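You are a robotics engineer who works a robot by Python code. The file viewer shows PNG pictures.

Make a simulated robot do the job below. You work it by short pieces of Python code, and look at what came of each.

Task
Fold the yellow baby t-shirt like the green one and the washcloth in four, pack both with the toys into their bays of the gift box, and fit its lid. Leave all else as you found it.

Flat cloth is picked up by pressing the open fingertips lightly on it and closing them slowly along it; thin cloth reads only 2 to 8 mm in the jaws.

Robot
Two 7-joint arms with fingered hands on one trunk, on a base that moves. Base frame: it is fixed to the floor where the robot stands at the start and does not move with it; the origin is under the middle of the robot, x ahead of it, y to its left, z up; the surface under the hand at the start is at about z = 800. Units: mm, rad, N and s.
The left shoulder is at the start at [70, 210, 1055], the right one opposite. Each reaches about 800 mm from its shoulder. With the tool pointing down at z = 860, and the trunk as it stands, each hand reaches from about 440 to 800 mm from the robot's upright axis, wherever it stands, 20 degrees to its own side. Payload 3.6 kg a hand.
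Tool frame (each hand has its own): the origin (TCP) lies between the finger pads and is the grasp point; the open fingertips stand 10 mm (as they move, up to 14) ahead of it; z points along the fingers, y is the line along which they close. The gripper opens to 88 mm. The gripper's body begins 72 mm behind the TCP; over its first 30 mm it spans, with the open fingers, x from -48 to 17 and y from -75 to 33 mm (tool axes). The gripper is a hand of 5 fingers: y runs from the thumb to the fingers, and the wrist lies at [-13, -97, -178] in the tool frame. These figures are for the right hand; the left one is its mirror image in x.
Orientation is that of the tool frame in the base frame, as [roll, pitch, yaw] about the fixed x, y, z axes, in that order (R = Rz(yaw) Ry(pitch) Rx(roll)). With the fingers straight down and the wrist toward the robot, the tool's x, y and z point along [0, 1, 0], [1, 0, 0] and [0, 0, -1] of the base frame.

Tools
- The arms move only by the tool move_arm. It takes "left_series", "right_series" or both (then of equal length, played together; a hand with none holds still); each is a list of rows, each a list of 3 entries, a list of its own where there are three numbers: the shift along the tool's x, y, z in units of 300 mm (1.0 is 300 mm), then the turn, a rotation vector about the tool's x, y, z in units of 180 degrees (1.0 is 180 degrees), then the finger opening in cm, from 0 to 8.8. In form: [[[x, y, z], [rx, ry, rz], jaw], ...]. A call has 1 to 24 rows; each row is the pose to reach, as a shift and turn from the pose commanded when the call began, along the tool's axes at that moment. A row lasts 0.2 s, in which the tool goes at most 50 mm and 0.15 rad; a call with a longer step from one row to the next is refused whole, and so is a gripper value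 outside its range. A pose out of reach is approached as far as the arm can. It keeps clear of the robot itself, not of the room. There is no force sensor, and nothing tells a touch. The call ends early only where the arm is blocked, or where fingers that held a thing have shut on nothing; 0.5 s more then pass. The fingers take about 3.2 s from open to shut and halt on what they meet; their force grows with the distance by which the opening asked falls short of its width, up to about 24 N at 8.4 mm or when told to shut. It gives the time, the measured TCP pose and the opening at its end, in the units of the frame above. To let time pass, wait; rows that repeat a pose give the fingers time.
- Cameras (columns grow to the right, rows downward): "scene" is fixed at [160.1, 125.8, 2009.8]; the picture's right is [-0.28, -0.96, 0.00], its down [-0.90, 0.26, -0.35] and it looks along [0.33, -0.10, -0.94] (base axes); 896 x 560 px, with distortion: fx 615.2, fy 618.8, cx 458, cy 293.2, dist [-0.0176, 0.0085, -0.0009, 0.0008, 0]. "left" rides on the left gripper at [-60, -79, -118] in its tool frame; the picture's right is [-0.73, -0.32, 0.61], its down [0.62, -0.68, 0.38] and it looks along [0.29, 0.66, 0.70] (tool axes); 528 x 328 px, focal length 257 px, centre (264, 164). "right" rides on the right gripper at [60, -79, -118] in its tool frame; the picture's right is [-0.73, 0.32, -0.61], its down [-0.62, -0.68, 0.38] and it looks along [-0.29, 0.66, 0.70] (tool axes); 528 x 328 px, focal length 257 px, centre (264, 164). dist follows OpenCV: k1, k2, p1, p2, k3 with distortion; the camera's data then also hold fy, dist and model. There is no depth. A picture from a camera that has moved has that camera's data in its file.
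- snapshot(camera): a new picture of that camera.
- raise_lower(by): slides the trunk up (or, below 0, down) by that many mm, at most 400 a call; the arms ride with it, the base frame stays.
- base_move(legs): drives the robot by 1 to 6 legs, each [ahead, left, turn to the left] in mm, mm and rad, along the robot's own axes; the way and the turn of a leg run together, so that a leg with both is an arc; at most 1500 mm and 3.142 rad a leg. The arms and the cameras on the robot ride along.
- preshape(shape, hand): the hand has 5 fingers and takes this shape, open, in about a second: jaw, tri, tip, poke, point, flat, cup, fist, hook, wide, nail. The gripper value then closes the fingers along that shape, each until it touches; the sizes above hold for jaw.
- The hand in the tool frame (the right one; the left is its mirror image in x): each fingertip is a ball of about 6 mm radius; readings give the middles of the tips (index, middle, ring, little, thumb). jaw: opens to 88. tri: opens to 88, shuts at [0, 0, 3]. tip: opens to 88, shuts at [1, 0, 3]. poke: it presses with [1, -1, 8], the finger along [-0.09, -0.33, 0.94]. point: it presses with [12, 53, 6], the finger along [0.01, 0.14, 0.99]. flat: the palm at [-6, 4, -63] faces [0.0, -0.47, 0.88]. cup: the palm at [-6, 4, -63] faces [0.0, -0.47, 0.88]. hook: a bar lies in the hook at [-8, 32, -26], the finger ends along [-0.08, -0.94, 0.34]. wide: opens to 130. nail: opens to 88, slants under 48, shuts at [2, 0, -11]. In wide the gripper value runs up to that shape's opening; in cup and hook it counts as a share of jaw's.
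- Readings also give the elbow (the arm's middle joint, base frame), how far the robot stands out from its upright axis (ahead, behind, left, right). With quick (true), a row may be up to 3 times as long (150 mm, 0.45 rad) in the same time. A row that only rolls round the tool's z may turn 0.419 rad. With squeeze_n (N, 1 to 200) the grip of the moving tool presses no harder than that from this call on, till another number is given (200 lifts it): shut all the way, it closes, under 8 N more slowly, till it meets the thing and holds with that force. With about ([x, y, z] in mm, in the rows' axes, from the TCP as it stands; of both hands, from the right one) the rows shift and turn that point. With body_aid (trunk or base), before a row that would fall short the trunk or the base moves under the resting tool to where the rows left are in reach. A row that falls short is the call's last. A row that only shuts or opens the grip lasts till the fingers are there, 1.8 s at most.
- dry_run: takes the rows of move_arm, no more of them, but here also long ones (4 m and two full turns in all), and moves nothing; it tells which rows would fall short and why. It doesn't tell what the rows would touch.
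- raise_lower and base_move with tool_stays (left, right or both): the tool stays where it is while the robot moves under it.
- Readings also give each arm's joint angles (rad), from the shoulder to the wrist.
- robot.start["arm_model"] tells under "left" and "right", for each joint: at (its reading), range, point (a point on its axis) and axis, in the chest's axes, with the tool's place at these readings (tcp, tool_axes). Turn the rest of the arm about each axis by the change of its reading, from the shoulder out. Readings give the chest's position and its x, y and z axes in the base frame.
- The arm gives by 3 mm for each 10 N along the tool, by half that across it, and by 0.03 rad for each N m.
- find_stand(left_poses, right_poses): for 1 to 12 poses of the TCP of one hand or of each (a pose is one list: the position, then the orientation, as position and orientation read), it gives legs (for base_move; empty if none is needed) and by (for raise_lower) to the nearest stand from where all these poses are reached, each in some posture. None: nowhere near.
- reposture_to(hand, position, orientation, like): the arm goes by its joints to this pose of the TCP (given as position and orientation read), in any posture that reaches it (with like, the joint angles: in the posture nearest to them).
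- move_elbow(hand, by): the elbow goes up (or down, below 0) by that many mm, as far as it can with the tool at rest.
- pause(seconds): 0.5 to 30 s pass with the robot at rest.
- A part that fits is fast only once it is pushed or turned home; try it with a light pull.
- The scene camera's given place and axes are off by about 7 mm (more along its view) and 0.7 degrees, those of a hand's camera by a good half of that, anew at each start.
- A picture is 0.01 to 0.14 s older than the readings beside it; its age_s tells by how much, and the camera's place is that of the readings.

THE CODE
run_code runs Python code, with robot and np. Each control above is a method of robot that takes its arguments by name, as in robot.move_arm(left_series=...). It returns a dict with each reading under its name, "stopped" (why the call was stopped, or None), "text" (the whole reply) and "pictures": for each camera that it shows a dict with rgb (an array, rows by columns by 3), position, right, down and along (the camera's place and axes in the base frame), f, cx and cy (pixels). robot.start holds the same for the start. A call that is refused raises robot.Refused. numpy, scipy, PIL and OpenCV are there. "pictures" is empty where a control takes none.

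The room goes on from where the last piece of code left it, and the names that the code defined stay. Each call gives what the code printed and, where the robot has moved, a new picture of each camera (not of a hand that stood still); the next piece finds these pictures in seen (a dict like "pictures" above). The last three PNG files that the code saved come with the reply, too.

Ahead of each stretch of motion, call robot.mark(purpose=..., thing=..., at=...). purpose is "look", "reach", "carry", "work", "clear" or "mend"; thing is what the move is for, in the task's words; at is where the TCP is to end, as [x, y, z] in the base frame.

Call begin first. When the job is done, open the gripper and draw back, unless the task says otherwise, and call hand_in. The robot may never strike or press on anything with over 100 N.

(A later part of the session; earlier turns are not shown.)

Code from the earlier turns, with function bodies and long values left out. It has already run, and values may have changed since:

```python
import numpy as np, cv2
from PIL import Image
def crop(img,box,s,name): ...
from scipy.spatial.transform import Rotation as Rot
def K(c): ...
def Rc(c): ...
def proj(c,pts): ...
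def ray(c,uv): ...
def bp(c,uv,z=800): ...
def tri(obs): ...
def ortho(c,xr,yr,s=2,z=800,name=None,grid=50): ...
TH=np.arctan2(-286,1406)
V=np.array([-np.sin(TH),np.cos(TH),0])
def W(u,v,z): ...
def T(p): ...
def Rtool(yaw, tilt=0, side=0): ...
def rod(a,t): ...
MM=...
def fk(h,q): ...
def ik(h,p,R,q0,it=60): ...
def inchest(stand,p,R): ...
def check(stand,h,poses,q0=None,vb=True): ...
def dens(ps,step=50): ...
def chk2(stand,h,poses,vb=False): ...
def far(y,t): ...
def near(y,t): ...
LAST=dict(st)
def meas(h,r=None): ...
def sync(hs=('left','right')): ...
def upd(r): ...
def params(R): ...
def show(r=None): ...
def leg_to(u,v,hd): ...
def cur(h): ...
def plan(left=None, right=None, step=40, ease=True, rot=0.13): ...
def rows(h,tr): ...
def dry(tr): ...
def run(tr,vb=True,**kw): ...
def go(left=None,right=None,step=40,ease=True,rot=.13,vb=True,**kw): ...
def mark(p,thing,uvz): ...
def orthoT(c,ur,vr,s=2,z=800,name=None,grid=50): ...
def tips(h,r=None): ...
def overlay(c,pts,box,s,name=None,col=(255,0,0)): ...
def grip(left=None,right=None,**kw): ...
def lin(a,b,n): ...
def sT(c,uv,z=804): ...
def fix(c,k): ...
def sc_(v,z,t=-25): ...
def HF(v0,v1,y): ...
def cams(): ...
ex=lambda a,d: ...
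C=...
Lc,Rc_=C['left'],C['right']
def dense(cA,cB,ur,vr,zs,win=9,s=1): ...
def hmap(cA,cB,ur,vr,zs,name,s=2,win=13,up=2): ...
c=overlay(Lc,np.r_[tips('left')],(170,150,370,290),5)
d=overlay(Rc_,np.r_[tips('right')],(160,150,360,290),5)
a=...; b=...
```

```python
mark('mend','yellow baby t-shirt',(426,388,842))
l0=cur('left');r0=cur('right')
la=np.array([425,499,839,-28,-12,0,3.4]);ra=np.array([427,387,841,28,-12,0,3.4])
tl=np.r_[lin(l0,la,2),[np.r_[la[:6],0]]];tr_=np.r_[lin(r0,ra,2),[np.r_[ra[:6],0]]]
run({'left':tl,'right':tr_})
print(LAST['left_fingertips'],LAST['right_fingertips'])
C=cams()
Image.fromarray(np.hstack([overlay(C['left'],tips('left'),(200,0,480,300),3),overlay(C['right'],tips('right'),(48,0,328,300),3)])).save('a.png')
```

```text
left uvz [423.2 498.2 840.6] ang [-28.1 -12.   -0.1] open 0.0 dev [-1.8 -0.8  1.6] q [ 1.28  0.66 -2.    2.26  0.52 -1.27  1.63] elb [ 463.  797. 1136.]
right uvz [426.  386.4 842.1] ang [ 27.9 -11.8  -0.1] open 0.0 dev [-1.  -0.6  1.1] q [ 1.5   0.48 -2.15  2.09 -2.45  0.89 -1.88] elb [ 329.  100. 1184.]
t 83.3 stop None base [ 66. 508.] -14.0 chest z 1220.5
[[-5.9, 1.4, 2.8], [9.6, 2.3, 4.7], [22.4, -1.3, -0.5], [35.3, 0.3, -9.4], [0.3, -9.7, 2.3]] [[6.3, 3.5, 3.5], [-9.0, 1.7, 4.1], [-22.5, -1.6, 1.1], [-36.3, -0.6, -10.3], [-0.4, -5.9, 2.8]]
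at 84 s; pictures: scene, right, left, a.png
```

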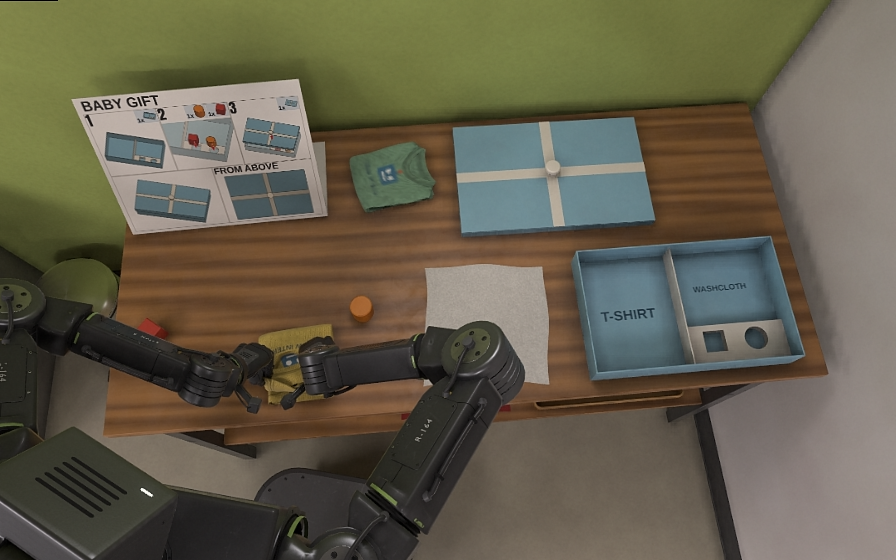

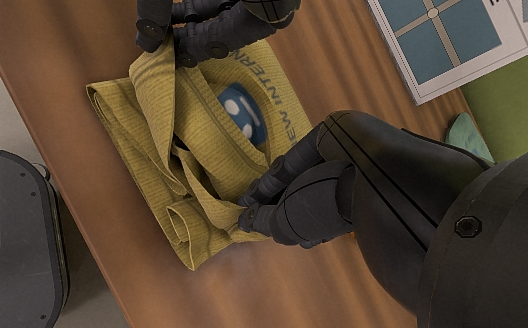

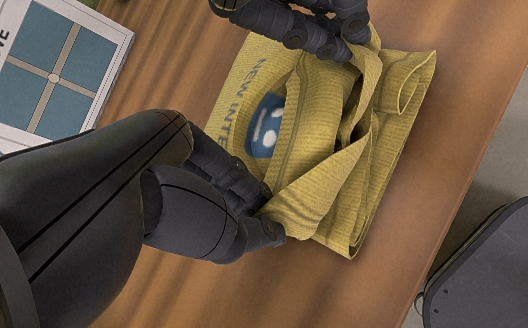

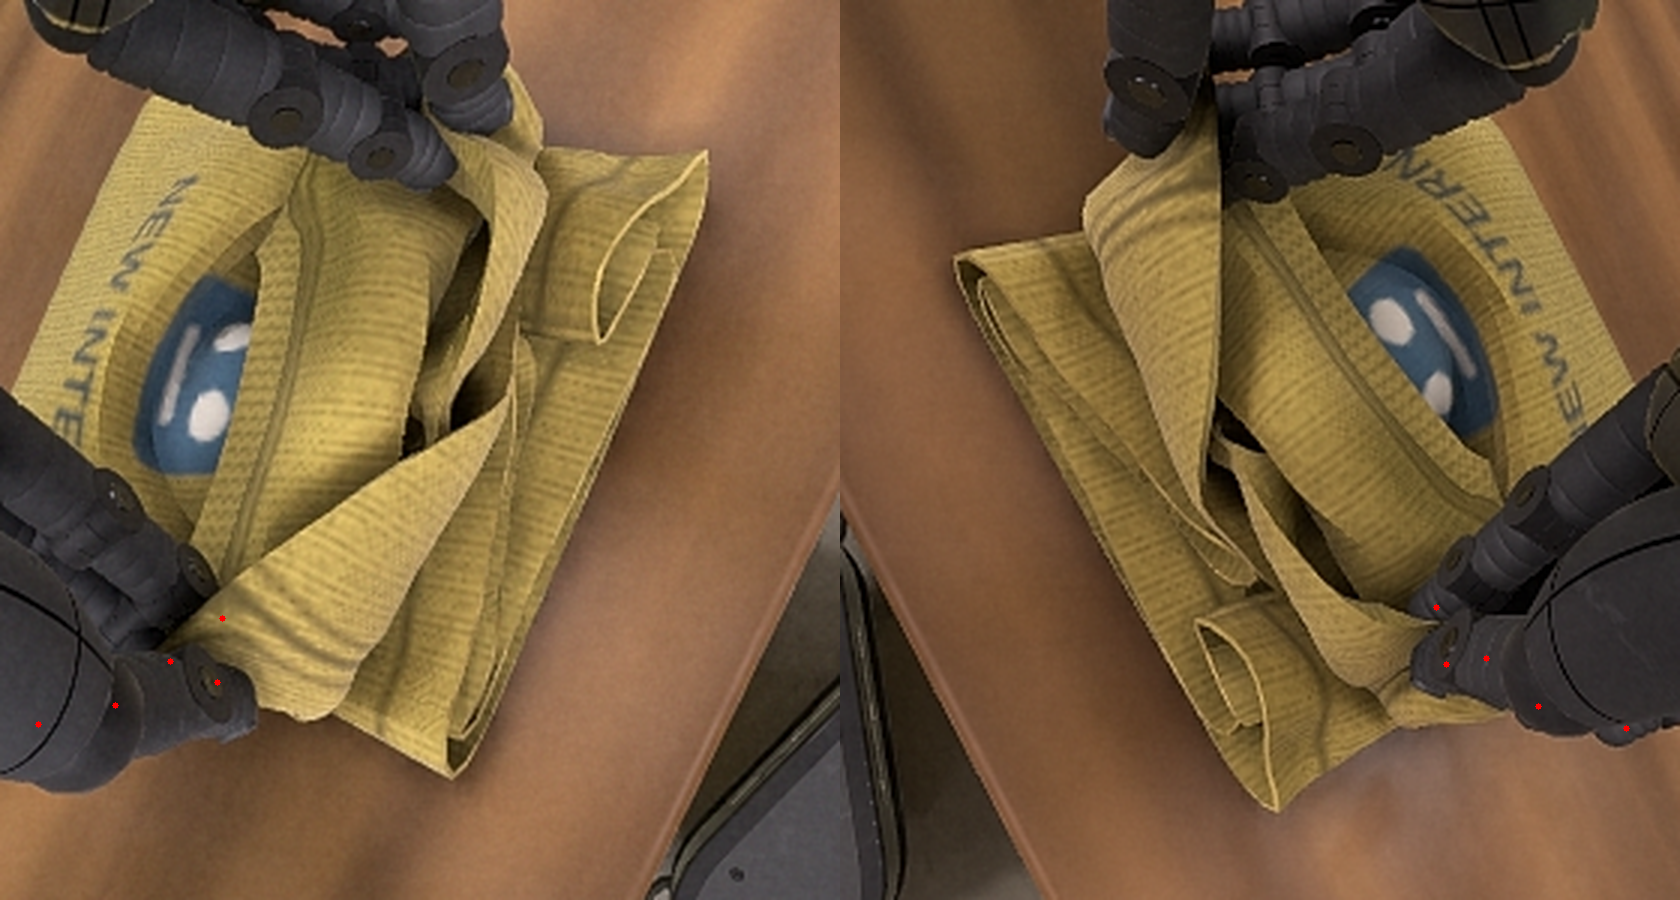

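```python
go([(428,503,870,-28,-10,0,0),(455,510,915,-27,-5,0,0)],[(430,384,872,28,-10,0,0),(458,380,917,27,-5,0,0)],step=14)
print(LAST['left_fingertips'],LAST['right_fingertips'])
C=cams()
Image.fromarray(np.hstack([overlay(C['left'],tips('left'),(200,0,480,300),3),overlay(C['right'],tips('right'),(48,0,328,300),3)])).save('a.png')
```

```text
left uvz [453.4 509.  916.7] ang [-27.1  -5.    0. ] open 0.0 dev [-1.6 -1.   1.7] q [ 1.5   0.77 -2.    2.42  0.59 -1.3   1.64] elb [ 464.  825. 1192.]
right uvz [457.1 380.3 918.4] ang [27.2 -4.9 -0.1] open 0.0 dev [-0.9  0.3  1.4] q [ 1.65  0.58 -2.08  2.19 -2.38  0.88 -1.91] elb [ 314.   78. 1228.]
t 86.0 stop None base [ 66. 508.] -14.0 chest z 1220.3
[[-6.5, 2.9, 4.5], [9.6, 2.3, 4.7], [22.4, -1.3, -0.5], [35.3, 0.3, -9.4], [0.3, -9.7, 2.3]] [[6.3, 3.5, 3.5], [-9.0, 1.7, 4.1], [-22.4, -1.2, 0.9], [-36.3, -0.6, -10.3], [0.4, -5.6, 3.3]]
at 87 s; pictures: scene, right, left, a.png
```

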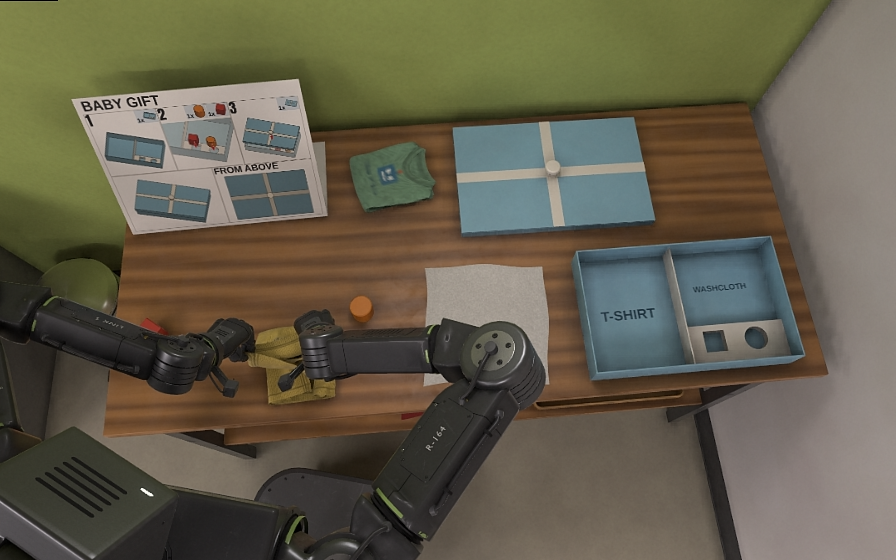

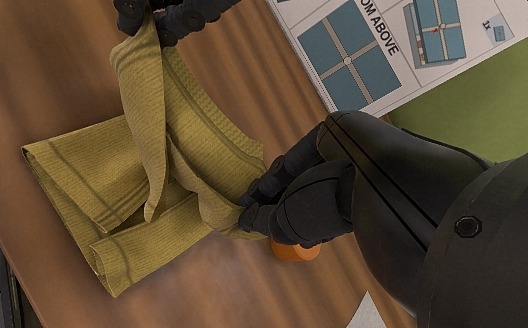

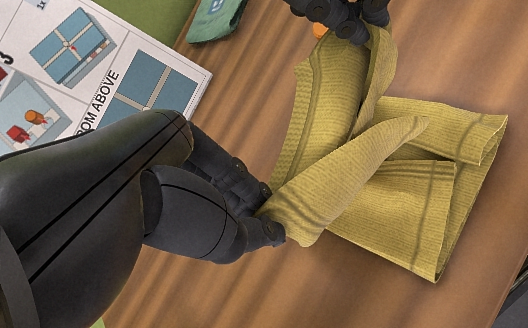

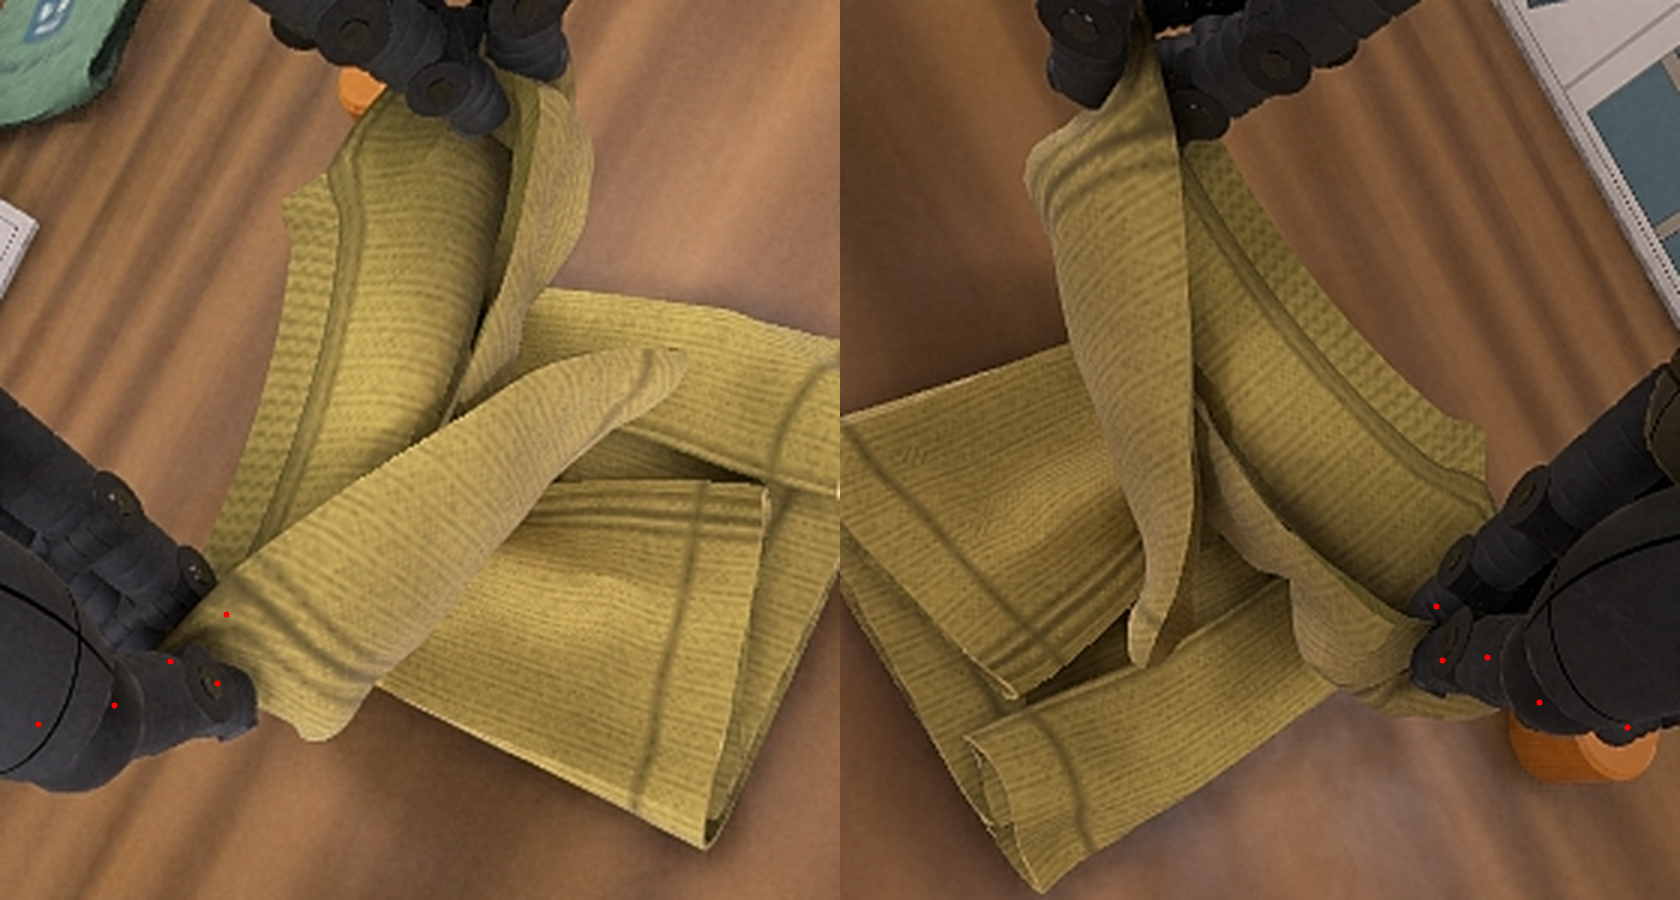

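```python
go([(478,516,948,-27,-3,0,0)],[(481,374,950,27,-3,0,0)],step=12)
print(LAST['left_fingertips'],LAST['right_fingertips'])
C=cams()
Image.fromarray(np.hstack([overlay(C['left'],tips('left'),(200,0,480,300),3),overlay(C['right'],tips('right'),(48,0,328,300),3)])).save('a.png')
orthoT(C['scene'],(330,680),(300,600),2.5,815,'b.png');
```

```text
left uvz [476.4 514.9 949.9] ang [-27.1  -2.9   0.1] open 0.0 dev [-1.6 -1.1  1.9] q [ 1.58  0.84 -1.95  2.43  0.67 -1.27  1.57] elb [ 455.  843. 1213.]
right uvz [479.3 374.  951.3] ang [27.1 -3.1  0.1] open 0.0 dev [-1.7  0.   1.3] q [ 1.75  0.6  -2.07  2.16 -2.27  0.83 -1.97] elb [ 307.   74. 1254.]
t 88.9 stop None base [ 66. 508.] -14.0 chest z 1220.3
[[-6.5, 2.9, 4.5], [10.2, 3.1, 5.0], [22.4, -1.3, -0.5], [35.3, 0.3, -9.4], [0.3, -9.7, 2.3]] [[6.3, 3.5, 3.5], [-9.0, 1.7, 4.1], [-23.5, -1.6, 1.0], [-36.3, -0.6, -10.3], [0.4, -5.6, 3.3]]
at 89 s; pictures: scene, right, left, a.png, b.png
```

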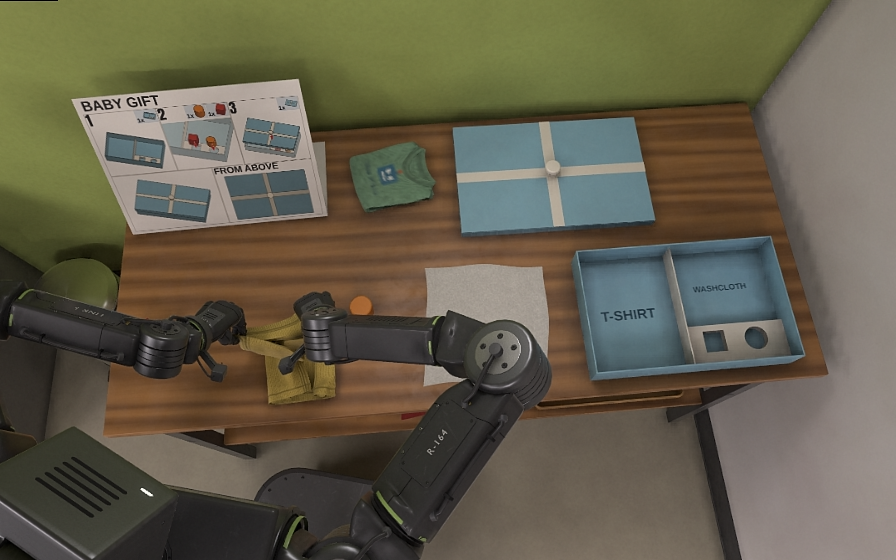

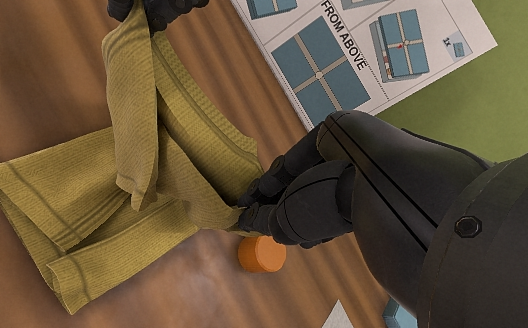

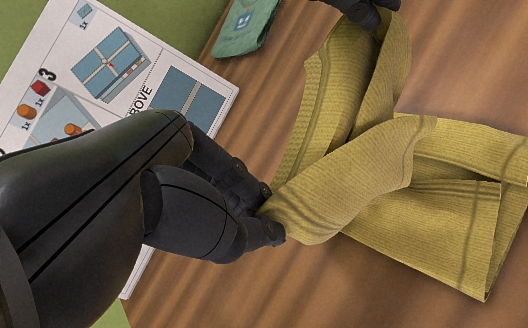

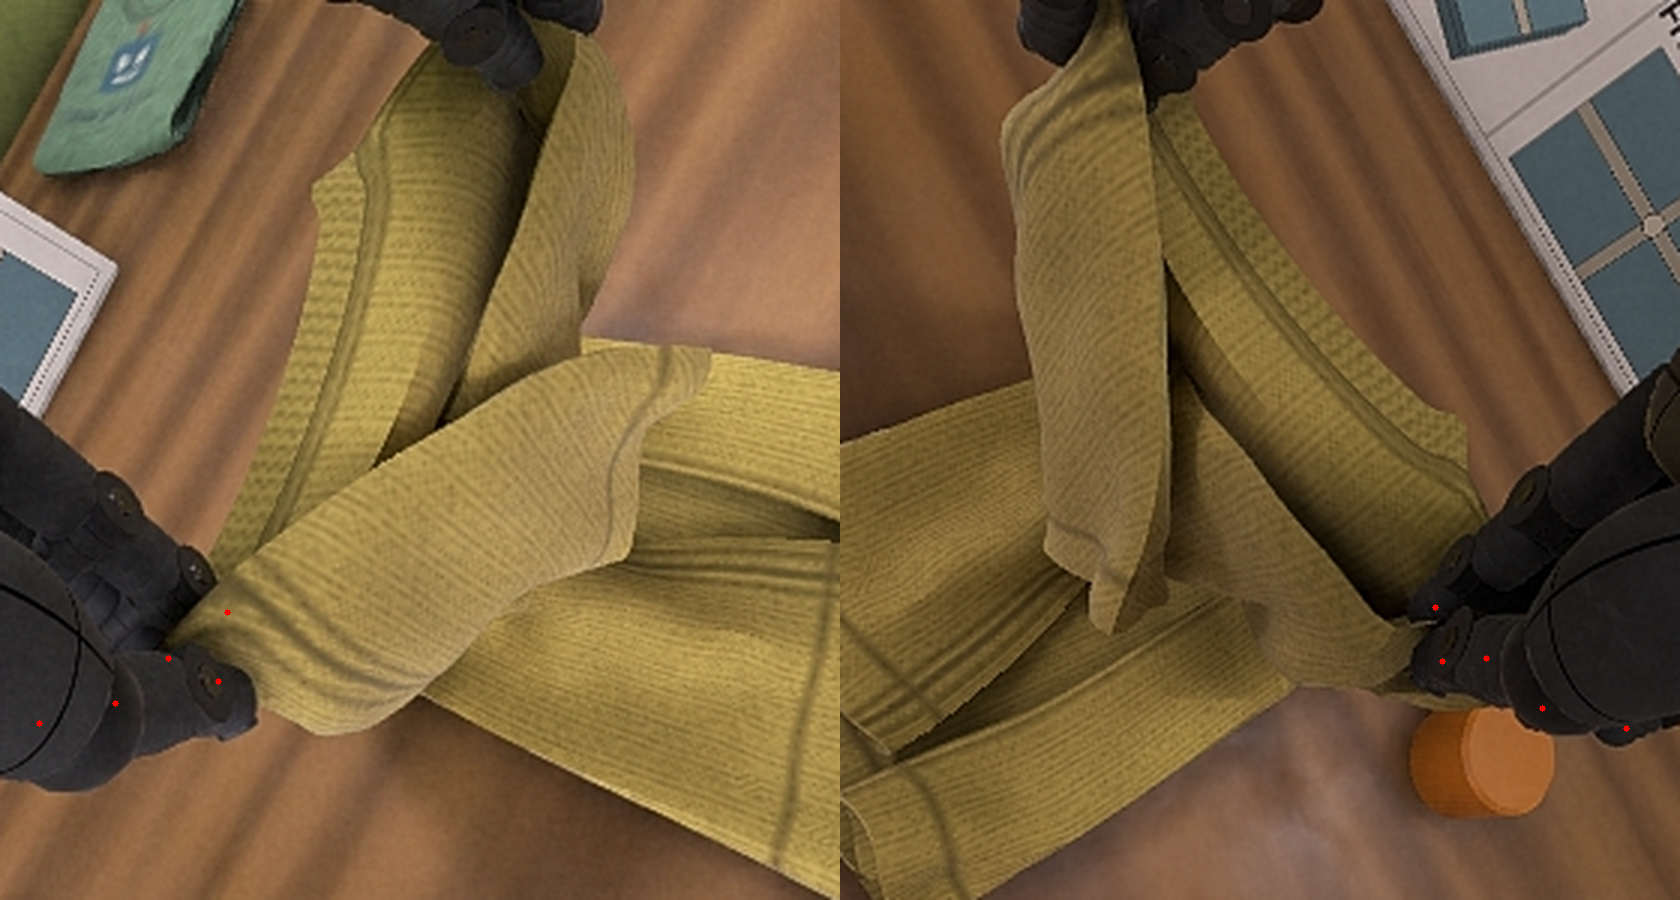

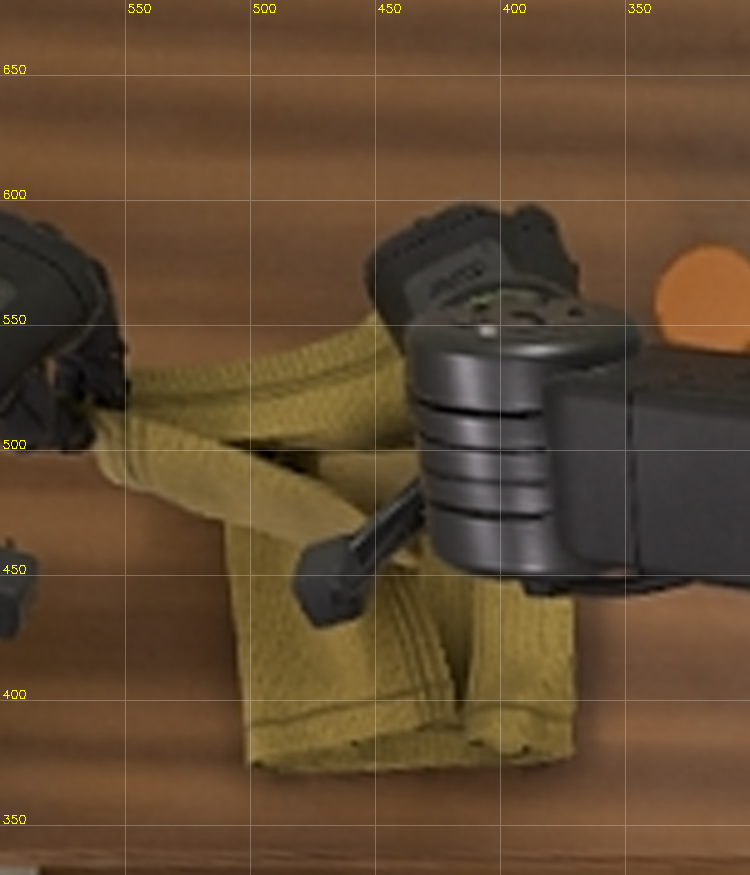

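```python
mark('work','yellow baby t-shirt',(388,372,835))
tr=plan([(440,513,926,-29,-5,0,0),(408,511,893,-31,-7,0,0),(390,510,858,-33,-9,0,0),(386,510,833,-34,-10,0,0)],[(443,372,928,29,-5,0,0),(411,370,895,31,-7,0,0),(393,369,860,33,-9,0,0),(389,369,835,34,-10,0,0)],step=16)
r=robot.dry_run(**{h+'_series':rows(h,t) for h,t in tr.items()});print(r['text'][:300])
if 'every row' in r['text']:
    run(tr)
    C=cams()
    Image.fromarray(np.hstack([overlay(C['left'],tips('left'),(170,0,450,300),3),overlay(C['right'],tips('right'),(78,0,358,300),3)])).save('a.png')
    orthoT(C['scene'],(300,650),(300,600),2.5,815,'b.png');
```

```text
every row is in reach
left fingertips at the last pose, as now bent (base frame): [[476.0, 417.0, 830.0], [487.0, 428.0, 829.0], [494.0, 439.0, 834.0], [505.0, 446.0, 844.0], [471.0, 430.0, 833.0]]
right fingertips at the last pose, as now bent (base frame): [[454.0, 291.0, 832.0], [459.0, 276.0, 83
left uvz [384.5 508.9 834.4] ang [-34.1  -9.9  -0. ] open 0.0 dev [-1.5 -1.1  1.4] q [ 1.29  0.66 -2.14  2.37  0.36 -1.29  1.69] elb [ 463.  797. 1133.]
right uvz [388.1 368.9 835.9] ang [34.1 -9.9  0.3] open 0.0 dev [-0.9 -0.1  0.9] q [ 1.43  0.63 -2.16  2.21 -2.59  0.88 -1.97] elb [ 297.   68. 1167.]
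t 92.0 stop None base [ 66. 508.] -14.0 chest z 1220.1
at 92 s; pictures: scene, right, left, a.png, b.png
```

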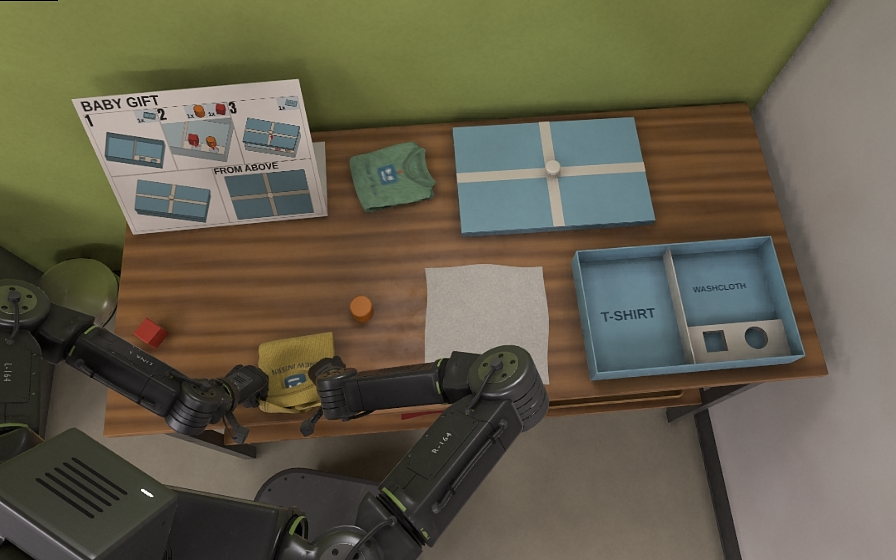

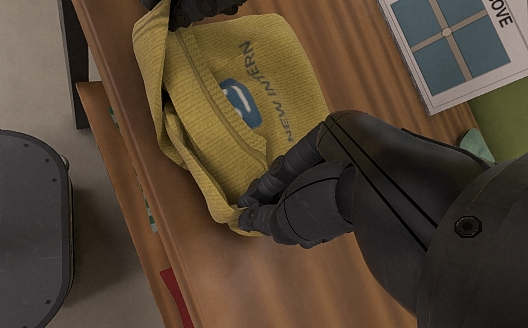

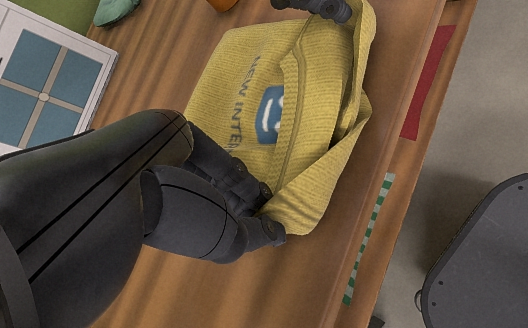

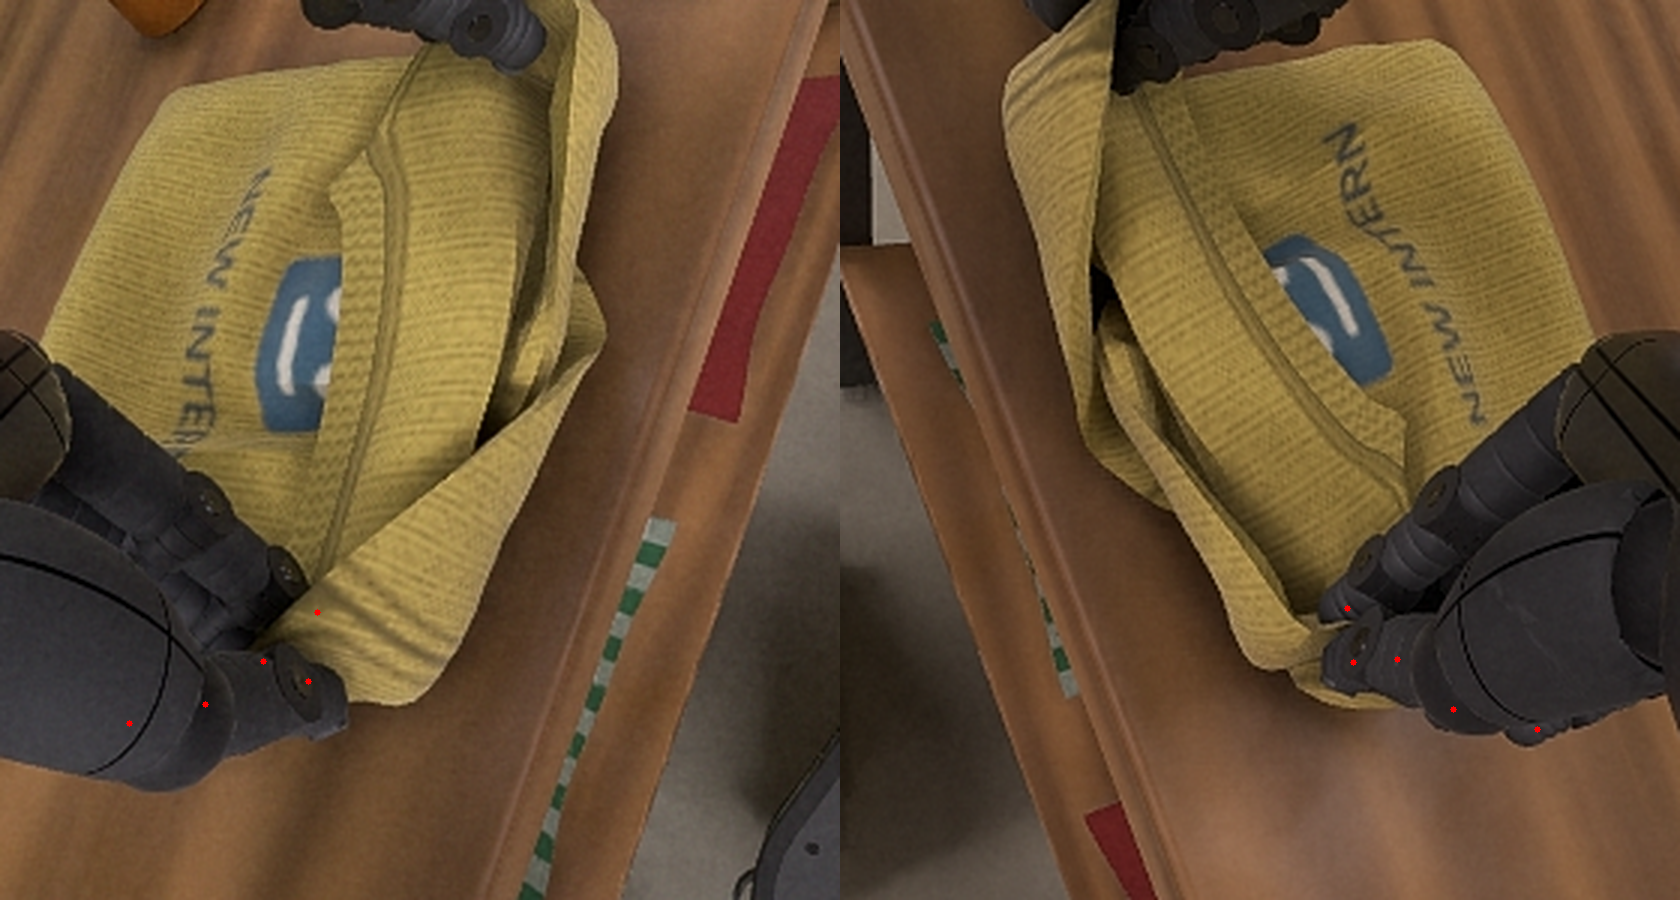

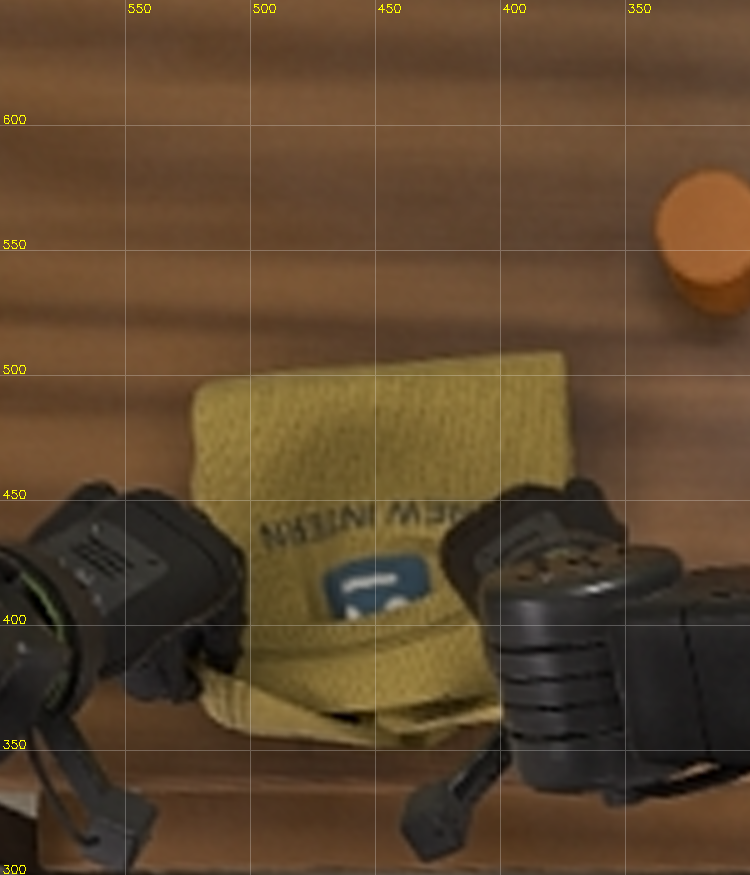

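```python
def chk3(stand,h,poses,vb=False):
    # continuation from the present joints, base gliding to the stand
    x,y,a=LAST['robot x, y, heading'];s0=np.r_[T([x,y,0])[:2],np.degrees(a-TH),LAST['chest position'][2]]
    q=np.array(LAST[h+'_joint angles']);worst=9;wi=None
    seq=[(s0+(np.array(stand)-s0)*t,poses[0]) for t in np.linspace(0,1,5)]+[(stand,p) for p in dens(poses,50)]
    for k,(s,P_) in enumerate(seq):
        p,R=inchest(s,W(*P_[:3]),Rtool(*P_[3:6])); q,e,mg,ps=ik(h,p,R,q,25)
        mg=mg.copy(); mg[3]=min(q[3]-0.45,2.513-q[3]); sc=mg.min() if e<4 else -e/100
        if sc<worst and k>3: worst=sc;wi=(int(mg.argmin()+1),tuple(int(x) for x in P_[:5]))
        if vb: print(np.round(P_),'err %.0f'%e,q.round(2),'elb',ps[3].round(),'wr',ps[5].round())
    return round(float(worst),2),wi
def PP(v,s): return [(386,v,833,34*s,-10),(480,v,925,22*s,10),(560,v,925,18*s,15),(470,v,930,15*s,35),(380,v,835,15*s,55),(320,v,850,15*s,55)]
for su in (-60,-120,-170):
  for hd in (0,):
    for zc in (1060,1140,1220):
        S=(su,440,hd,zc);print(S,chk3(S,'left',PP(510,-1)),chk3(S,'right',PP(369,1)))
```

```text
(-60, 440, 0, 1060) (-0.09, (4, (320, 510, 850, -15, 55))) (-2.83, (4, (380, 369, 835, 15, 55)))
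(-60, 440, 0, 1140) (0.24, (4, (320, 510, 850, -15, 55))) (-3.65, (2, (380, 369, 835, 15, 55)))
(-60, 440, 0, 1220) (0.39, (6, (386, 510, 833, -34, -10))) (-4.36, (4, (320, 369, 850, 15, 55)))
(-120, 440, 0, 1060) (0.12, (4, (320, 510, 850, -15, 55))) (-3.14, (5, (380, 369, 835, 15, 55)))
(-120, 440, 0, 1140) (0.35, (4, (320, 510, 850, -15, 55))) (-3.47, (2, (320, 369, 850, 15, 55)))
(-120, 440, 0, 1220) (0.45, (6, (386, 510, 833, -34, -10))) (-2.54, (5, (440, 369, 898, 15, 41)))
(-170, 440, 0, 1060) (0.25, (4, (320, 510, 850, -15, 55))) (-3.23, (5, (350, 369, 842, 15, 55)))
(-170, 440, 0, 1140) (0.42, (6, (386, 510, 833, -34, -10))) (-2.51, (5, (410, 369, 866, 15, 48)))
(-170, 440, 0, 1220) (0.48, (4, (560, 510, 925, -18, 15))) (-1.37, (5, (470, 369, 930, 15, 35)))
at 92 s; pictures: none, as the robot has not moved
```

```python
def ik0(h,p,R,q0,it=40):
    m=MM[h];q=np.array(q0,float)
    for k in range(it):
        pp,RR,ps,As=fk(h,q)
        e=np.r_[(p-pp)/300,Rot.from_matrix(R@RR.T).as_rotvec()]
        if np.linalg.norm(e)<2e-3:break
        J=np.r_[np.cross(As,pp-ps).T/300,As.T]
        free=np.ones(7,bool)
        for _ in range(3):
            Jf=J*free;dq=Jf.T@np.linalg.solve(Jf@Jf.T+1e-3*np.eye(6),e)
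            bad=((q<=m['rg'][:,0]+1e-6)&(dq<0))|((q>=m['rg'][:,1]-1e-6)&(dq>0))
            if not bad.any():break
            free&=~bad
        n=np.abs(dq).max()
        if n>.4:dq*=.4/n
        q=np.clip(q+dq,m['rg'][:,0],m['rg'][:,1])
    return q,np.linalg.norm(e)*300,ps
rng=np.random.default_rng(0)
def sols(stand,h,P_,n=40,q0=None,sd=(.6,.5,.8,.4,.5,.8,.5)):
    p,R=inchest(stand,W(*P_[:3]),Rtool(*P_[3:6]));out=[];m=MM[h]
    q0=np.array(LAST[h+'_joint angles']) if q0 is None else np.array(q0)
    for i in range(n):
        q,e,ps=ik0(h,p,R,np.clip(q0+rng.normal(size=7)*sd,m['rg'][:,0],m['rg'][:,1]))
        if e<2: out.append((float(np.minimum(q-m['rg'][:,0],m['rg'][:,1]-q).min()),q,ps[3]))
    return sorted(out,key=lambda a:-a[0])
for S in [(-120,440,0,1140),(-120,440,0,1220),(-120,520,0,1220),(-120,520,-14,1220),(-60,508,-14,1220),(-120,360,0,1220)]:
    for P_ in [(380,369,835,15,35),(380,369,835,15,55),(380,369,835,30,50)]:
        o=[a for a in sols(S,'right',P_,25) if a[1][4]<0 and a[1][6]<0]
        print(S,P_,len(o),[(round(a[0],2),a[1].round(2).tolist(),a[2].round().tolist()) for a in o[:1]])
```

```text
(-120, 440, 0, 1140) (380, 369, 835, 15, 35) 0 []
(-120, 440, 0, 1140) (380, 369, 835, 15, 55) 0 []
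(-120, 440, 0, 1140) (380, 369, 835, 30, 50) 0 []
(-120, 440, 0, 1220) (380, 369, 835, 15, 35) 0 []
(-120, 440, 0, 1220) (380, 369, 835, 15, 55) 0 []
(-120, 440, 0, 1220) (380, 369, 835, 30, 50) 0 []
(-120, 520, 0, 1220) (380, 369, 835, 15, 35) 0 []
(-120, 520, 0, 1220) (380, 369, 835, 15, 55) 0 []
(-120, 520, 0, 1220) (380, 369, 835, 30, 50) 23 [(0.05, [-0.05, 0.63, -0.5, 1.7, -2.81, -0.17, -2.95], [81.0, -380.0, -257.0])]
(-120, 520, -14, 1220) (380, 369, 835, 15, 35) 0 []
(-120, 520, -14, 1220) (380, 369, 835, 15, 55) 0 []
(-120, 520, -14, 1220) (380, 369, 835, 30, 50) 21 [(0.07, [0.31, 0.53, -0.89, 1.53, -2.79, -0.17, -2.92], [169.0, -346.0, -257.0])]
(-60, 508, -14, 1220) (380, 369, 835, 15, 35) 0 []
(-60, 508, -14, 1220) (380, 369, 835, 15, 55) 0 []
(-60, 508, -14, 1220) (380, 369, 835, 30, 50) 20 [(0.01, [0.08, 0.56, -0.78, 1.73, -2.85, -0.13, -2.98], [111.0, -357.0, -267.0])]
(-120, 360, 0, 1220) (380, 369, 835, 15, 35) 0 []
(-120, 360, 0, 1220) (380, 369, 835, 15, 55) 0 []
(-120, 360, 0, 1220) (380, 369, 835, 30, 50) 0 []
at 92 s; pictures: none, as the robot has not moved
```

```python
def rv(phi,psi,t0=0):
    # hand with yaw psi, then turned about the table's v axis so that the fingers point away (phi>0)
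    R=Rot.from_rotvec(-np.radians(phi)*V).as_matrix()@Rtool(psi,t0)
    return tuple(float(x) for x in np.round(params(R),1))
print(rv(50,30),rv(50,-30),T(Rtool(*rv(50,30))[:,2]))
for S in [(-60,508,-14,1220),(-100,580,-25,1220),(-60,620,-35,1220),(-60,620,-35,1140),(-20,680,-45,1200)]:
    for psi in (34,50):
        line=[]
        for P_ in [(560,375,925,*rv(15,psi)),(470,372,930,*rv(35,psi)),(380,369,835,*rv(55,psi)),(320,369,850,*rv(55,psi))]:
            o=[a for a in sols(S,'right',P_,12) if a[1][4]<0 and a[1][6]<0]
            line.append((round(o[0][0],2),o[0][1][4:].round(1).tolist(),int(o[0][2][2]+S[3])) if o else None)
        print(S,psi,line)
    print('   L',chk3(S,'left',[(386,510,833,-34,-10),(560,510,925,*rv(15,-30)),(470,510,930,*rv(35,-30)),(380,510,835,*rv(55,-30)),(320,510,850,*rv(55,-30))]))
```

```text
(41.9, 41.6, -30.8) (-41.9, 41.6, 30.8) [ 7.66429343e-01 -2.63865643e-04 -6.42328571e-01]
(-60, 508, -14, 1220) 34 [(0.46, [-2.2, 0.4, -2.5], 1189), None, None, None]
(-60, 508, -14, 1220) 50 [(0.06, [-2.7, -0.1, -1.7], 1259), (0.08, [-2.8, 0.5, -2.9], 1074), None, None]
   L (0.25, (6, (470, 510, 930, -35, 29)))
(-100, 580, -25, 1220) 34 [None, (0.15, [-2.7, 0.4, -2.8], 1066), None, None]
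(-100, 580, -25, 1220) 50 [None, (0.26, [-2.6, 0.1, -2.7], 1155), None, None]
   L (0.17, (6, (470, 510, 930, -35, 29)))
(-60, 620, -35, 1220) 34 [None, (0.16, [-2.7, 0.2, -2.7], 1106), None, None]
(-60, 620, -35, 1220) 50 [None, (0.29, [-2.6, -0.0, -2.7], 1175), None, None]
   L (0.0, (6, (470, 510, 930, -35, 29)))
(-60, 620, -35, 1140) 34 [None, (0.28, [-2.6, 0.3, -2.6], 1092), None, None]
(-60, 620, -35, 1140) 50 [None, (0.4, [-2.5, -0.0, -2.6], 1168), None, None]
   L (-0.85, (6, (470, 510, 930, -35, 29)))
(-20, 680, -45, 1200) 34 [None, (0.29, [-2.5, 0.0, -2.7], 1139), None, None]
(-20, 680, -45, 1200) 50 [None, (0.34, [-2.4, -0.3, -2.7], 1198), None, None]
   L (-0.97, (6, (470, 510, 930, -35, 29)))
at 92 s; pictures: none, as the robot has not moved
```

```python
mark('mend','yellow baby t-shirt',(440,372,836))
pts=[(420,885,31,-7),(490,908,27,-3),(565,903,24,0),(605,875,24,0)]
go([(u-3,508+(u-386)*.06,z-2,-y,t,0,0) for u,z,y,t in pts],[(u,370+(u-386)*.06,z,y,t,0,0) for u,z,y,t in pts],step=22)
pts=[(570,897,24,2),(525,902,26,3),(480,886,29,3),(450,858,32,2),(438,835,34,0)]
go([(u-3,507+(u-386)*.04,z-2,-y,t,0,0) for u,z,y,t in pts],[(u,369+(u-386)*.04,z,y,t,0,0) for u,z,y,t in pts],step=18)
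C=cams()
Image.fromarray(np.hstack([overlay(C['left'],tips('left'),(200,0,480,300),3),overlay(C['right'],tips('right'),(48,0,328,300),3)])).save('a.png')
orthoT(C['scene'],(300,650),(300,600),2.5,815,'b.png');
```

```text
left uvz [600.6 520.4 874.5] ang [-24.3   0.    0.1] open 0.0 dev [-1.4 -0.8  1.5] q [ 1.48  0.78 -2.01  1.94  0.58 -0.92  1.45] elb [ 461.  828. 1186.]
right uvz [604.  382.8 876.6] ang [24.2  0.1  0. ] open 0.0 dev [-1.  -0.4  1.6] q [ 1.51  0.36 -2.02  1.57 -2.23  0.62 -2.16] elb [ 351.  132. 1190.]
t 95.8 stop None base [ 66. 508.] -14.0 chest z 1220.0
left uvz [433.5 507.8 834.8] ang [-33.9   0.2   0. ] open 0.0 dev [-1.5 -1.3  1.8] q [ 1.28  0.74 -2.14  2.31  0.15 -1.2   1.69] elb [ 453.  822. 1135.]
right uvz [436.8 370.4 836.2] ang [33.9 -0.  -0.1] open 0.0 dev [-1.2 -0.7  1.2] q [ 1.31  0.69 -2.04  2.12 -2.74  0.77 -2.01] elb [ 277.   56. 1143.]
t 99.4 stop None base [ 66. 508.] -14.0 chest z 1220.2
at 99 s; pictures: scene, right, left, a.png, b.png
```

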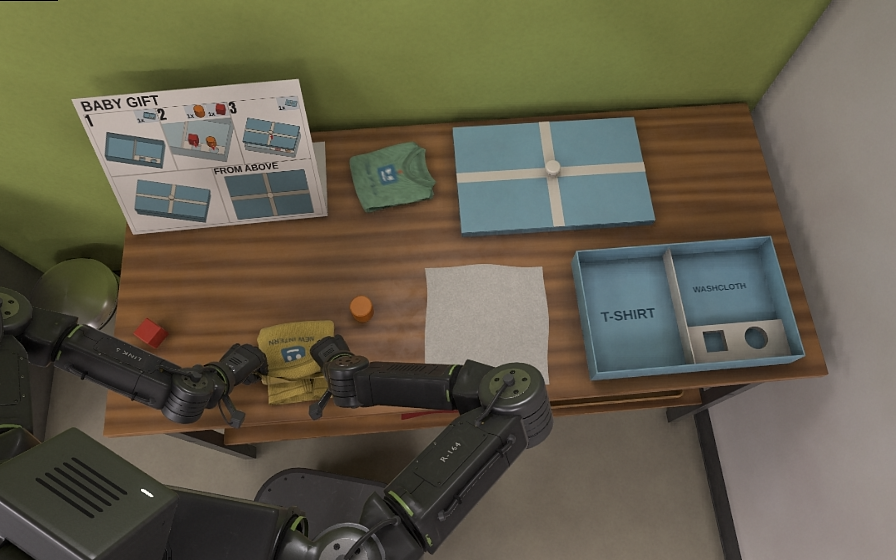

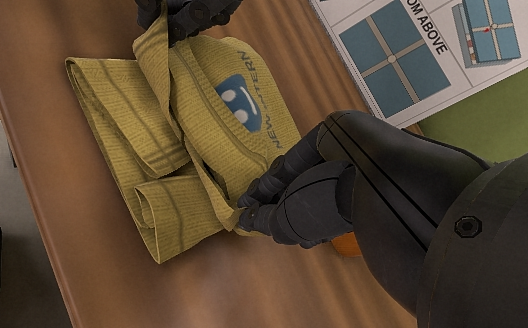

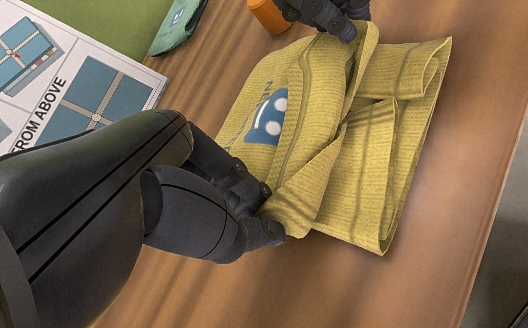

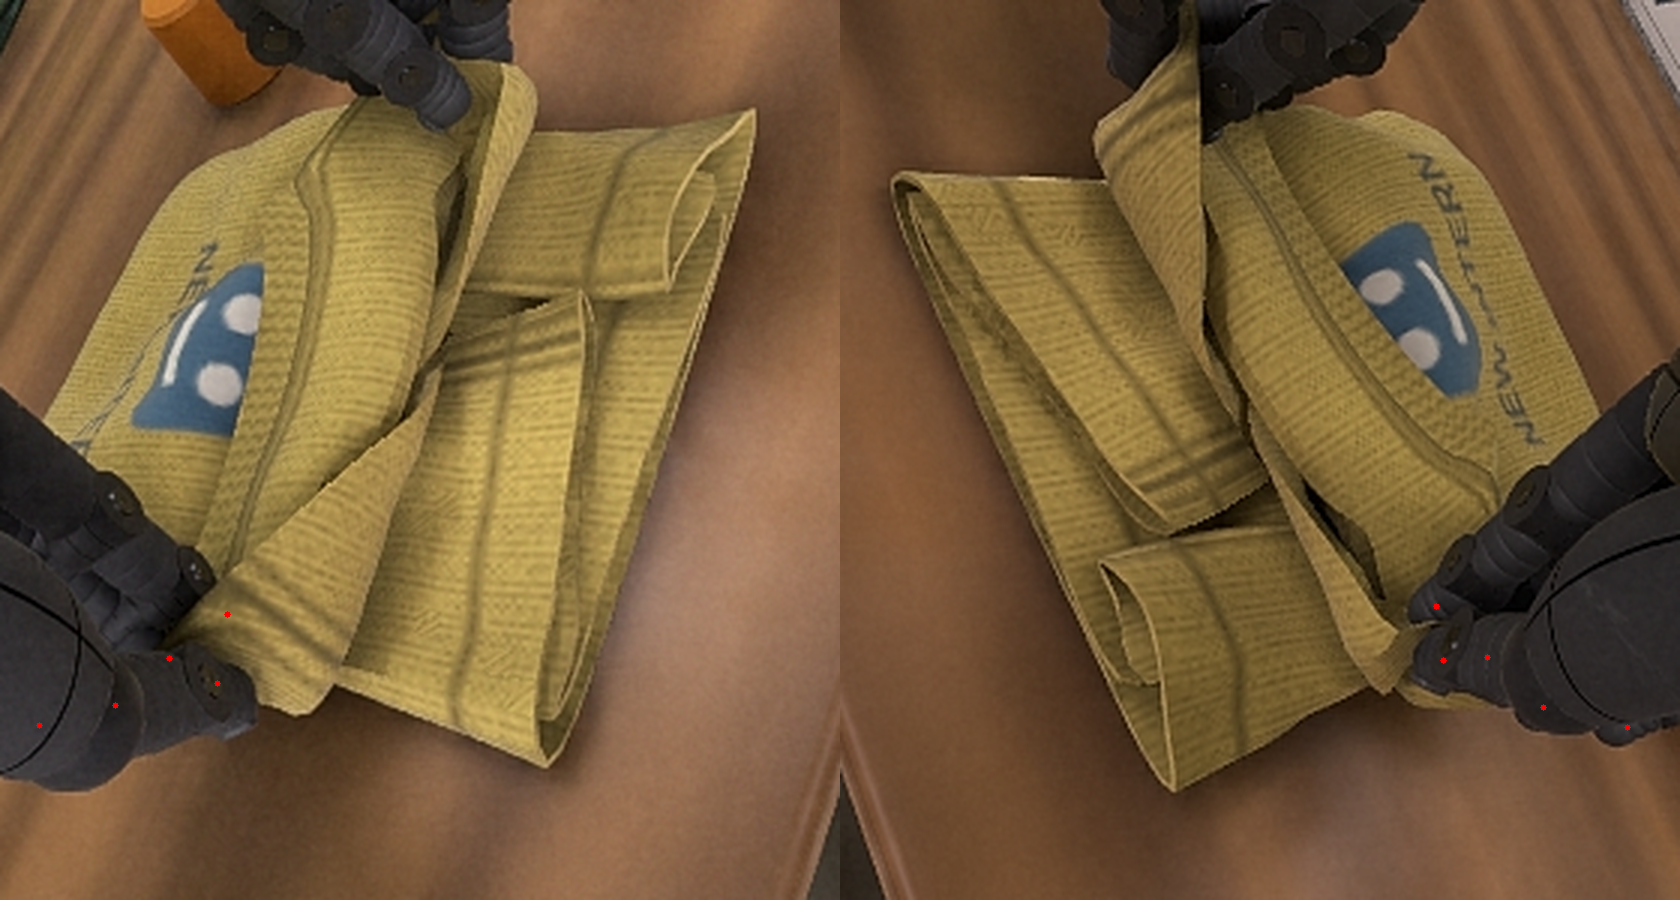

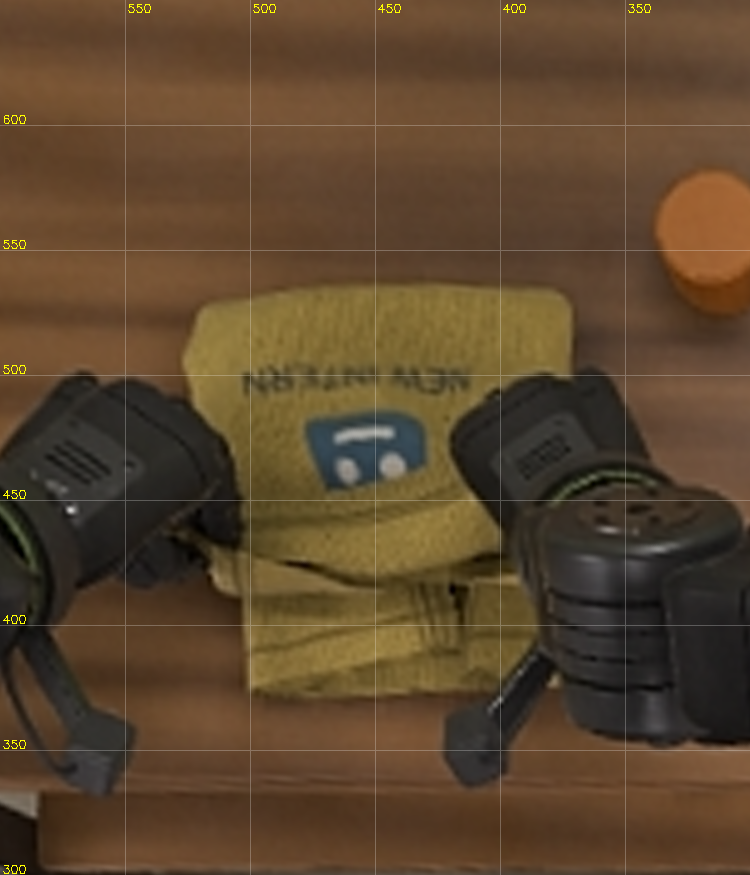

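```python
Lc,Rc_=C['left'],C['right']
def st_(a,b,x0=200,x1=48): 
    p,e=tri([(Lc,(x0+a[0]/3,a[1]/3)),(Rc_,(x1+(b[0]-840)/3,b[1]/3))]);return T(p).round(1),np.round(e[0],1)
for nm,a,b in[('eyeL',(220,383),(1383,286)),('eyeR',(244,313),(1418,350)),('colR',(262,210),(1492,450)),('seamR',(297,185),(1480,477)),('hemL',(547,768),(893,176)),('hemR',(756,109),(1174,792)),('N',(208,245),(1535,440))]: print(nm,st_(a,b))
mark('clear','yellow baby t-shirt',(440,372,865))
l0=cur('left');r0=cur('right')
la=l0+[-4,0,4,0,-8,0,3.4];ra=r0+[-4,0,4,0,-8,0,3.4]
lb=la+[4,4,28,0,-6,0,0];rb=ra+[4,0,28,0,-6,0,0]
tl=np.r_[lin(l0,la,5),lin(la,lb,3)];tr_=np.r_[lin(r0,ra,5),lin(ra,rb,3)]
tl[:,6]=3.4;tr_[:,6]=3.4
run({'left':tl,'right':tr_})
C=cams();Lc,Rc_=C['left'],C['right']
Image.fromarray(np.hstack([overlay(C['left'],tips('left'),(200,0,480,300),3),overlay(C['right'],tips('right'),(48,0,328,300),3)])).save('a.png')
orthoT(C['scene'],(300,650),(300,600),2.5,815,'b.png');
```

```text
eyeL (array([463.2, 451.9, 830.7]), np.float64(0.1))
eyeR (array([464. , 433.9, 832. ]), np.float64(0.3))
colR (array([472.1, 405.7, 833.2]), np.float64(1.0))
seamR (array([462.9, 400.1, 834.6]), np.float64(1.0))
hemL (array([379.7, 501.4, 797.7]), np.float64(2.5))
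hemR (array([383.6, 367.7, 808.6]), np.float64(1.8))
N (array([500.2, 407.7, 822.8]), np.float64(0.3))
left uvz [434.1 512.6 866.2] ang [-33.8 -13.7   0.1] open 34.1 dev [-0.9 -0.5  1.2] q [ 1.47  0.71 -2.1   2.3   0.65 -1.15  1.53] elb [ 469.  810. 1181.]
right uvz [437.3 370.7 868.2] ang [ 33.9 -13.8  -0.2] open 34.2 dev [-0.7 -0.4  1.2] q [ 1.53  0.56 -2.08  2.08 -2.25  0.87 -2.17] elb [ 317.   83. 1196.]
t 101.6 stop None base [ 66. 508.] -14.0 chest z 1221.1
at 102 s; pictures: scene, right, left, a.png, b.png
```

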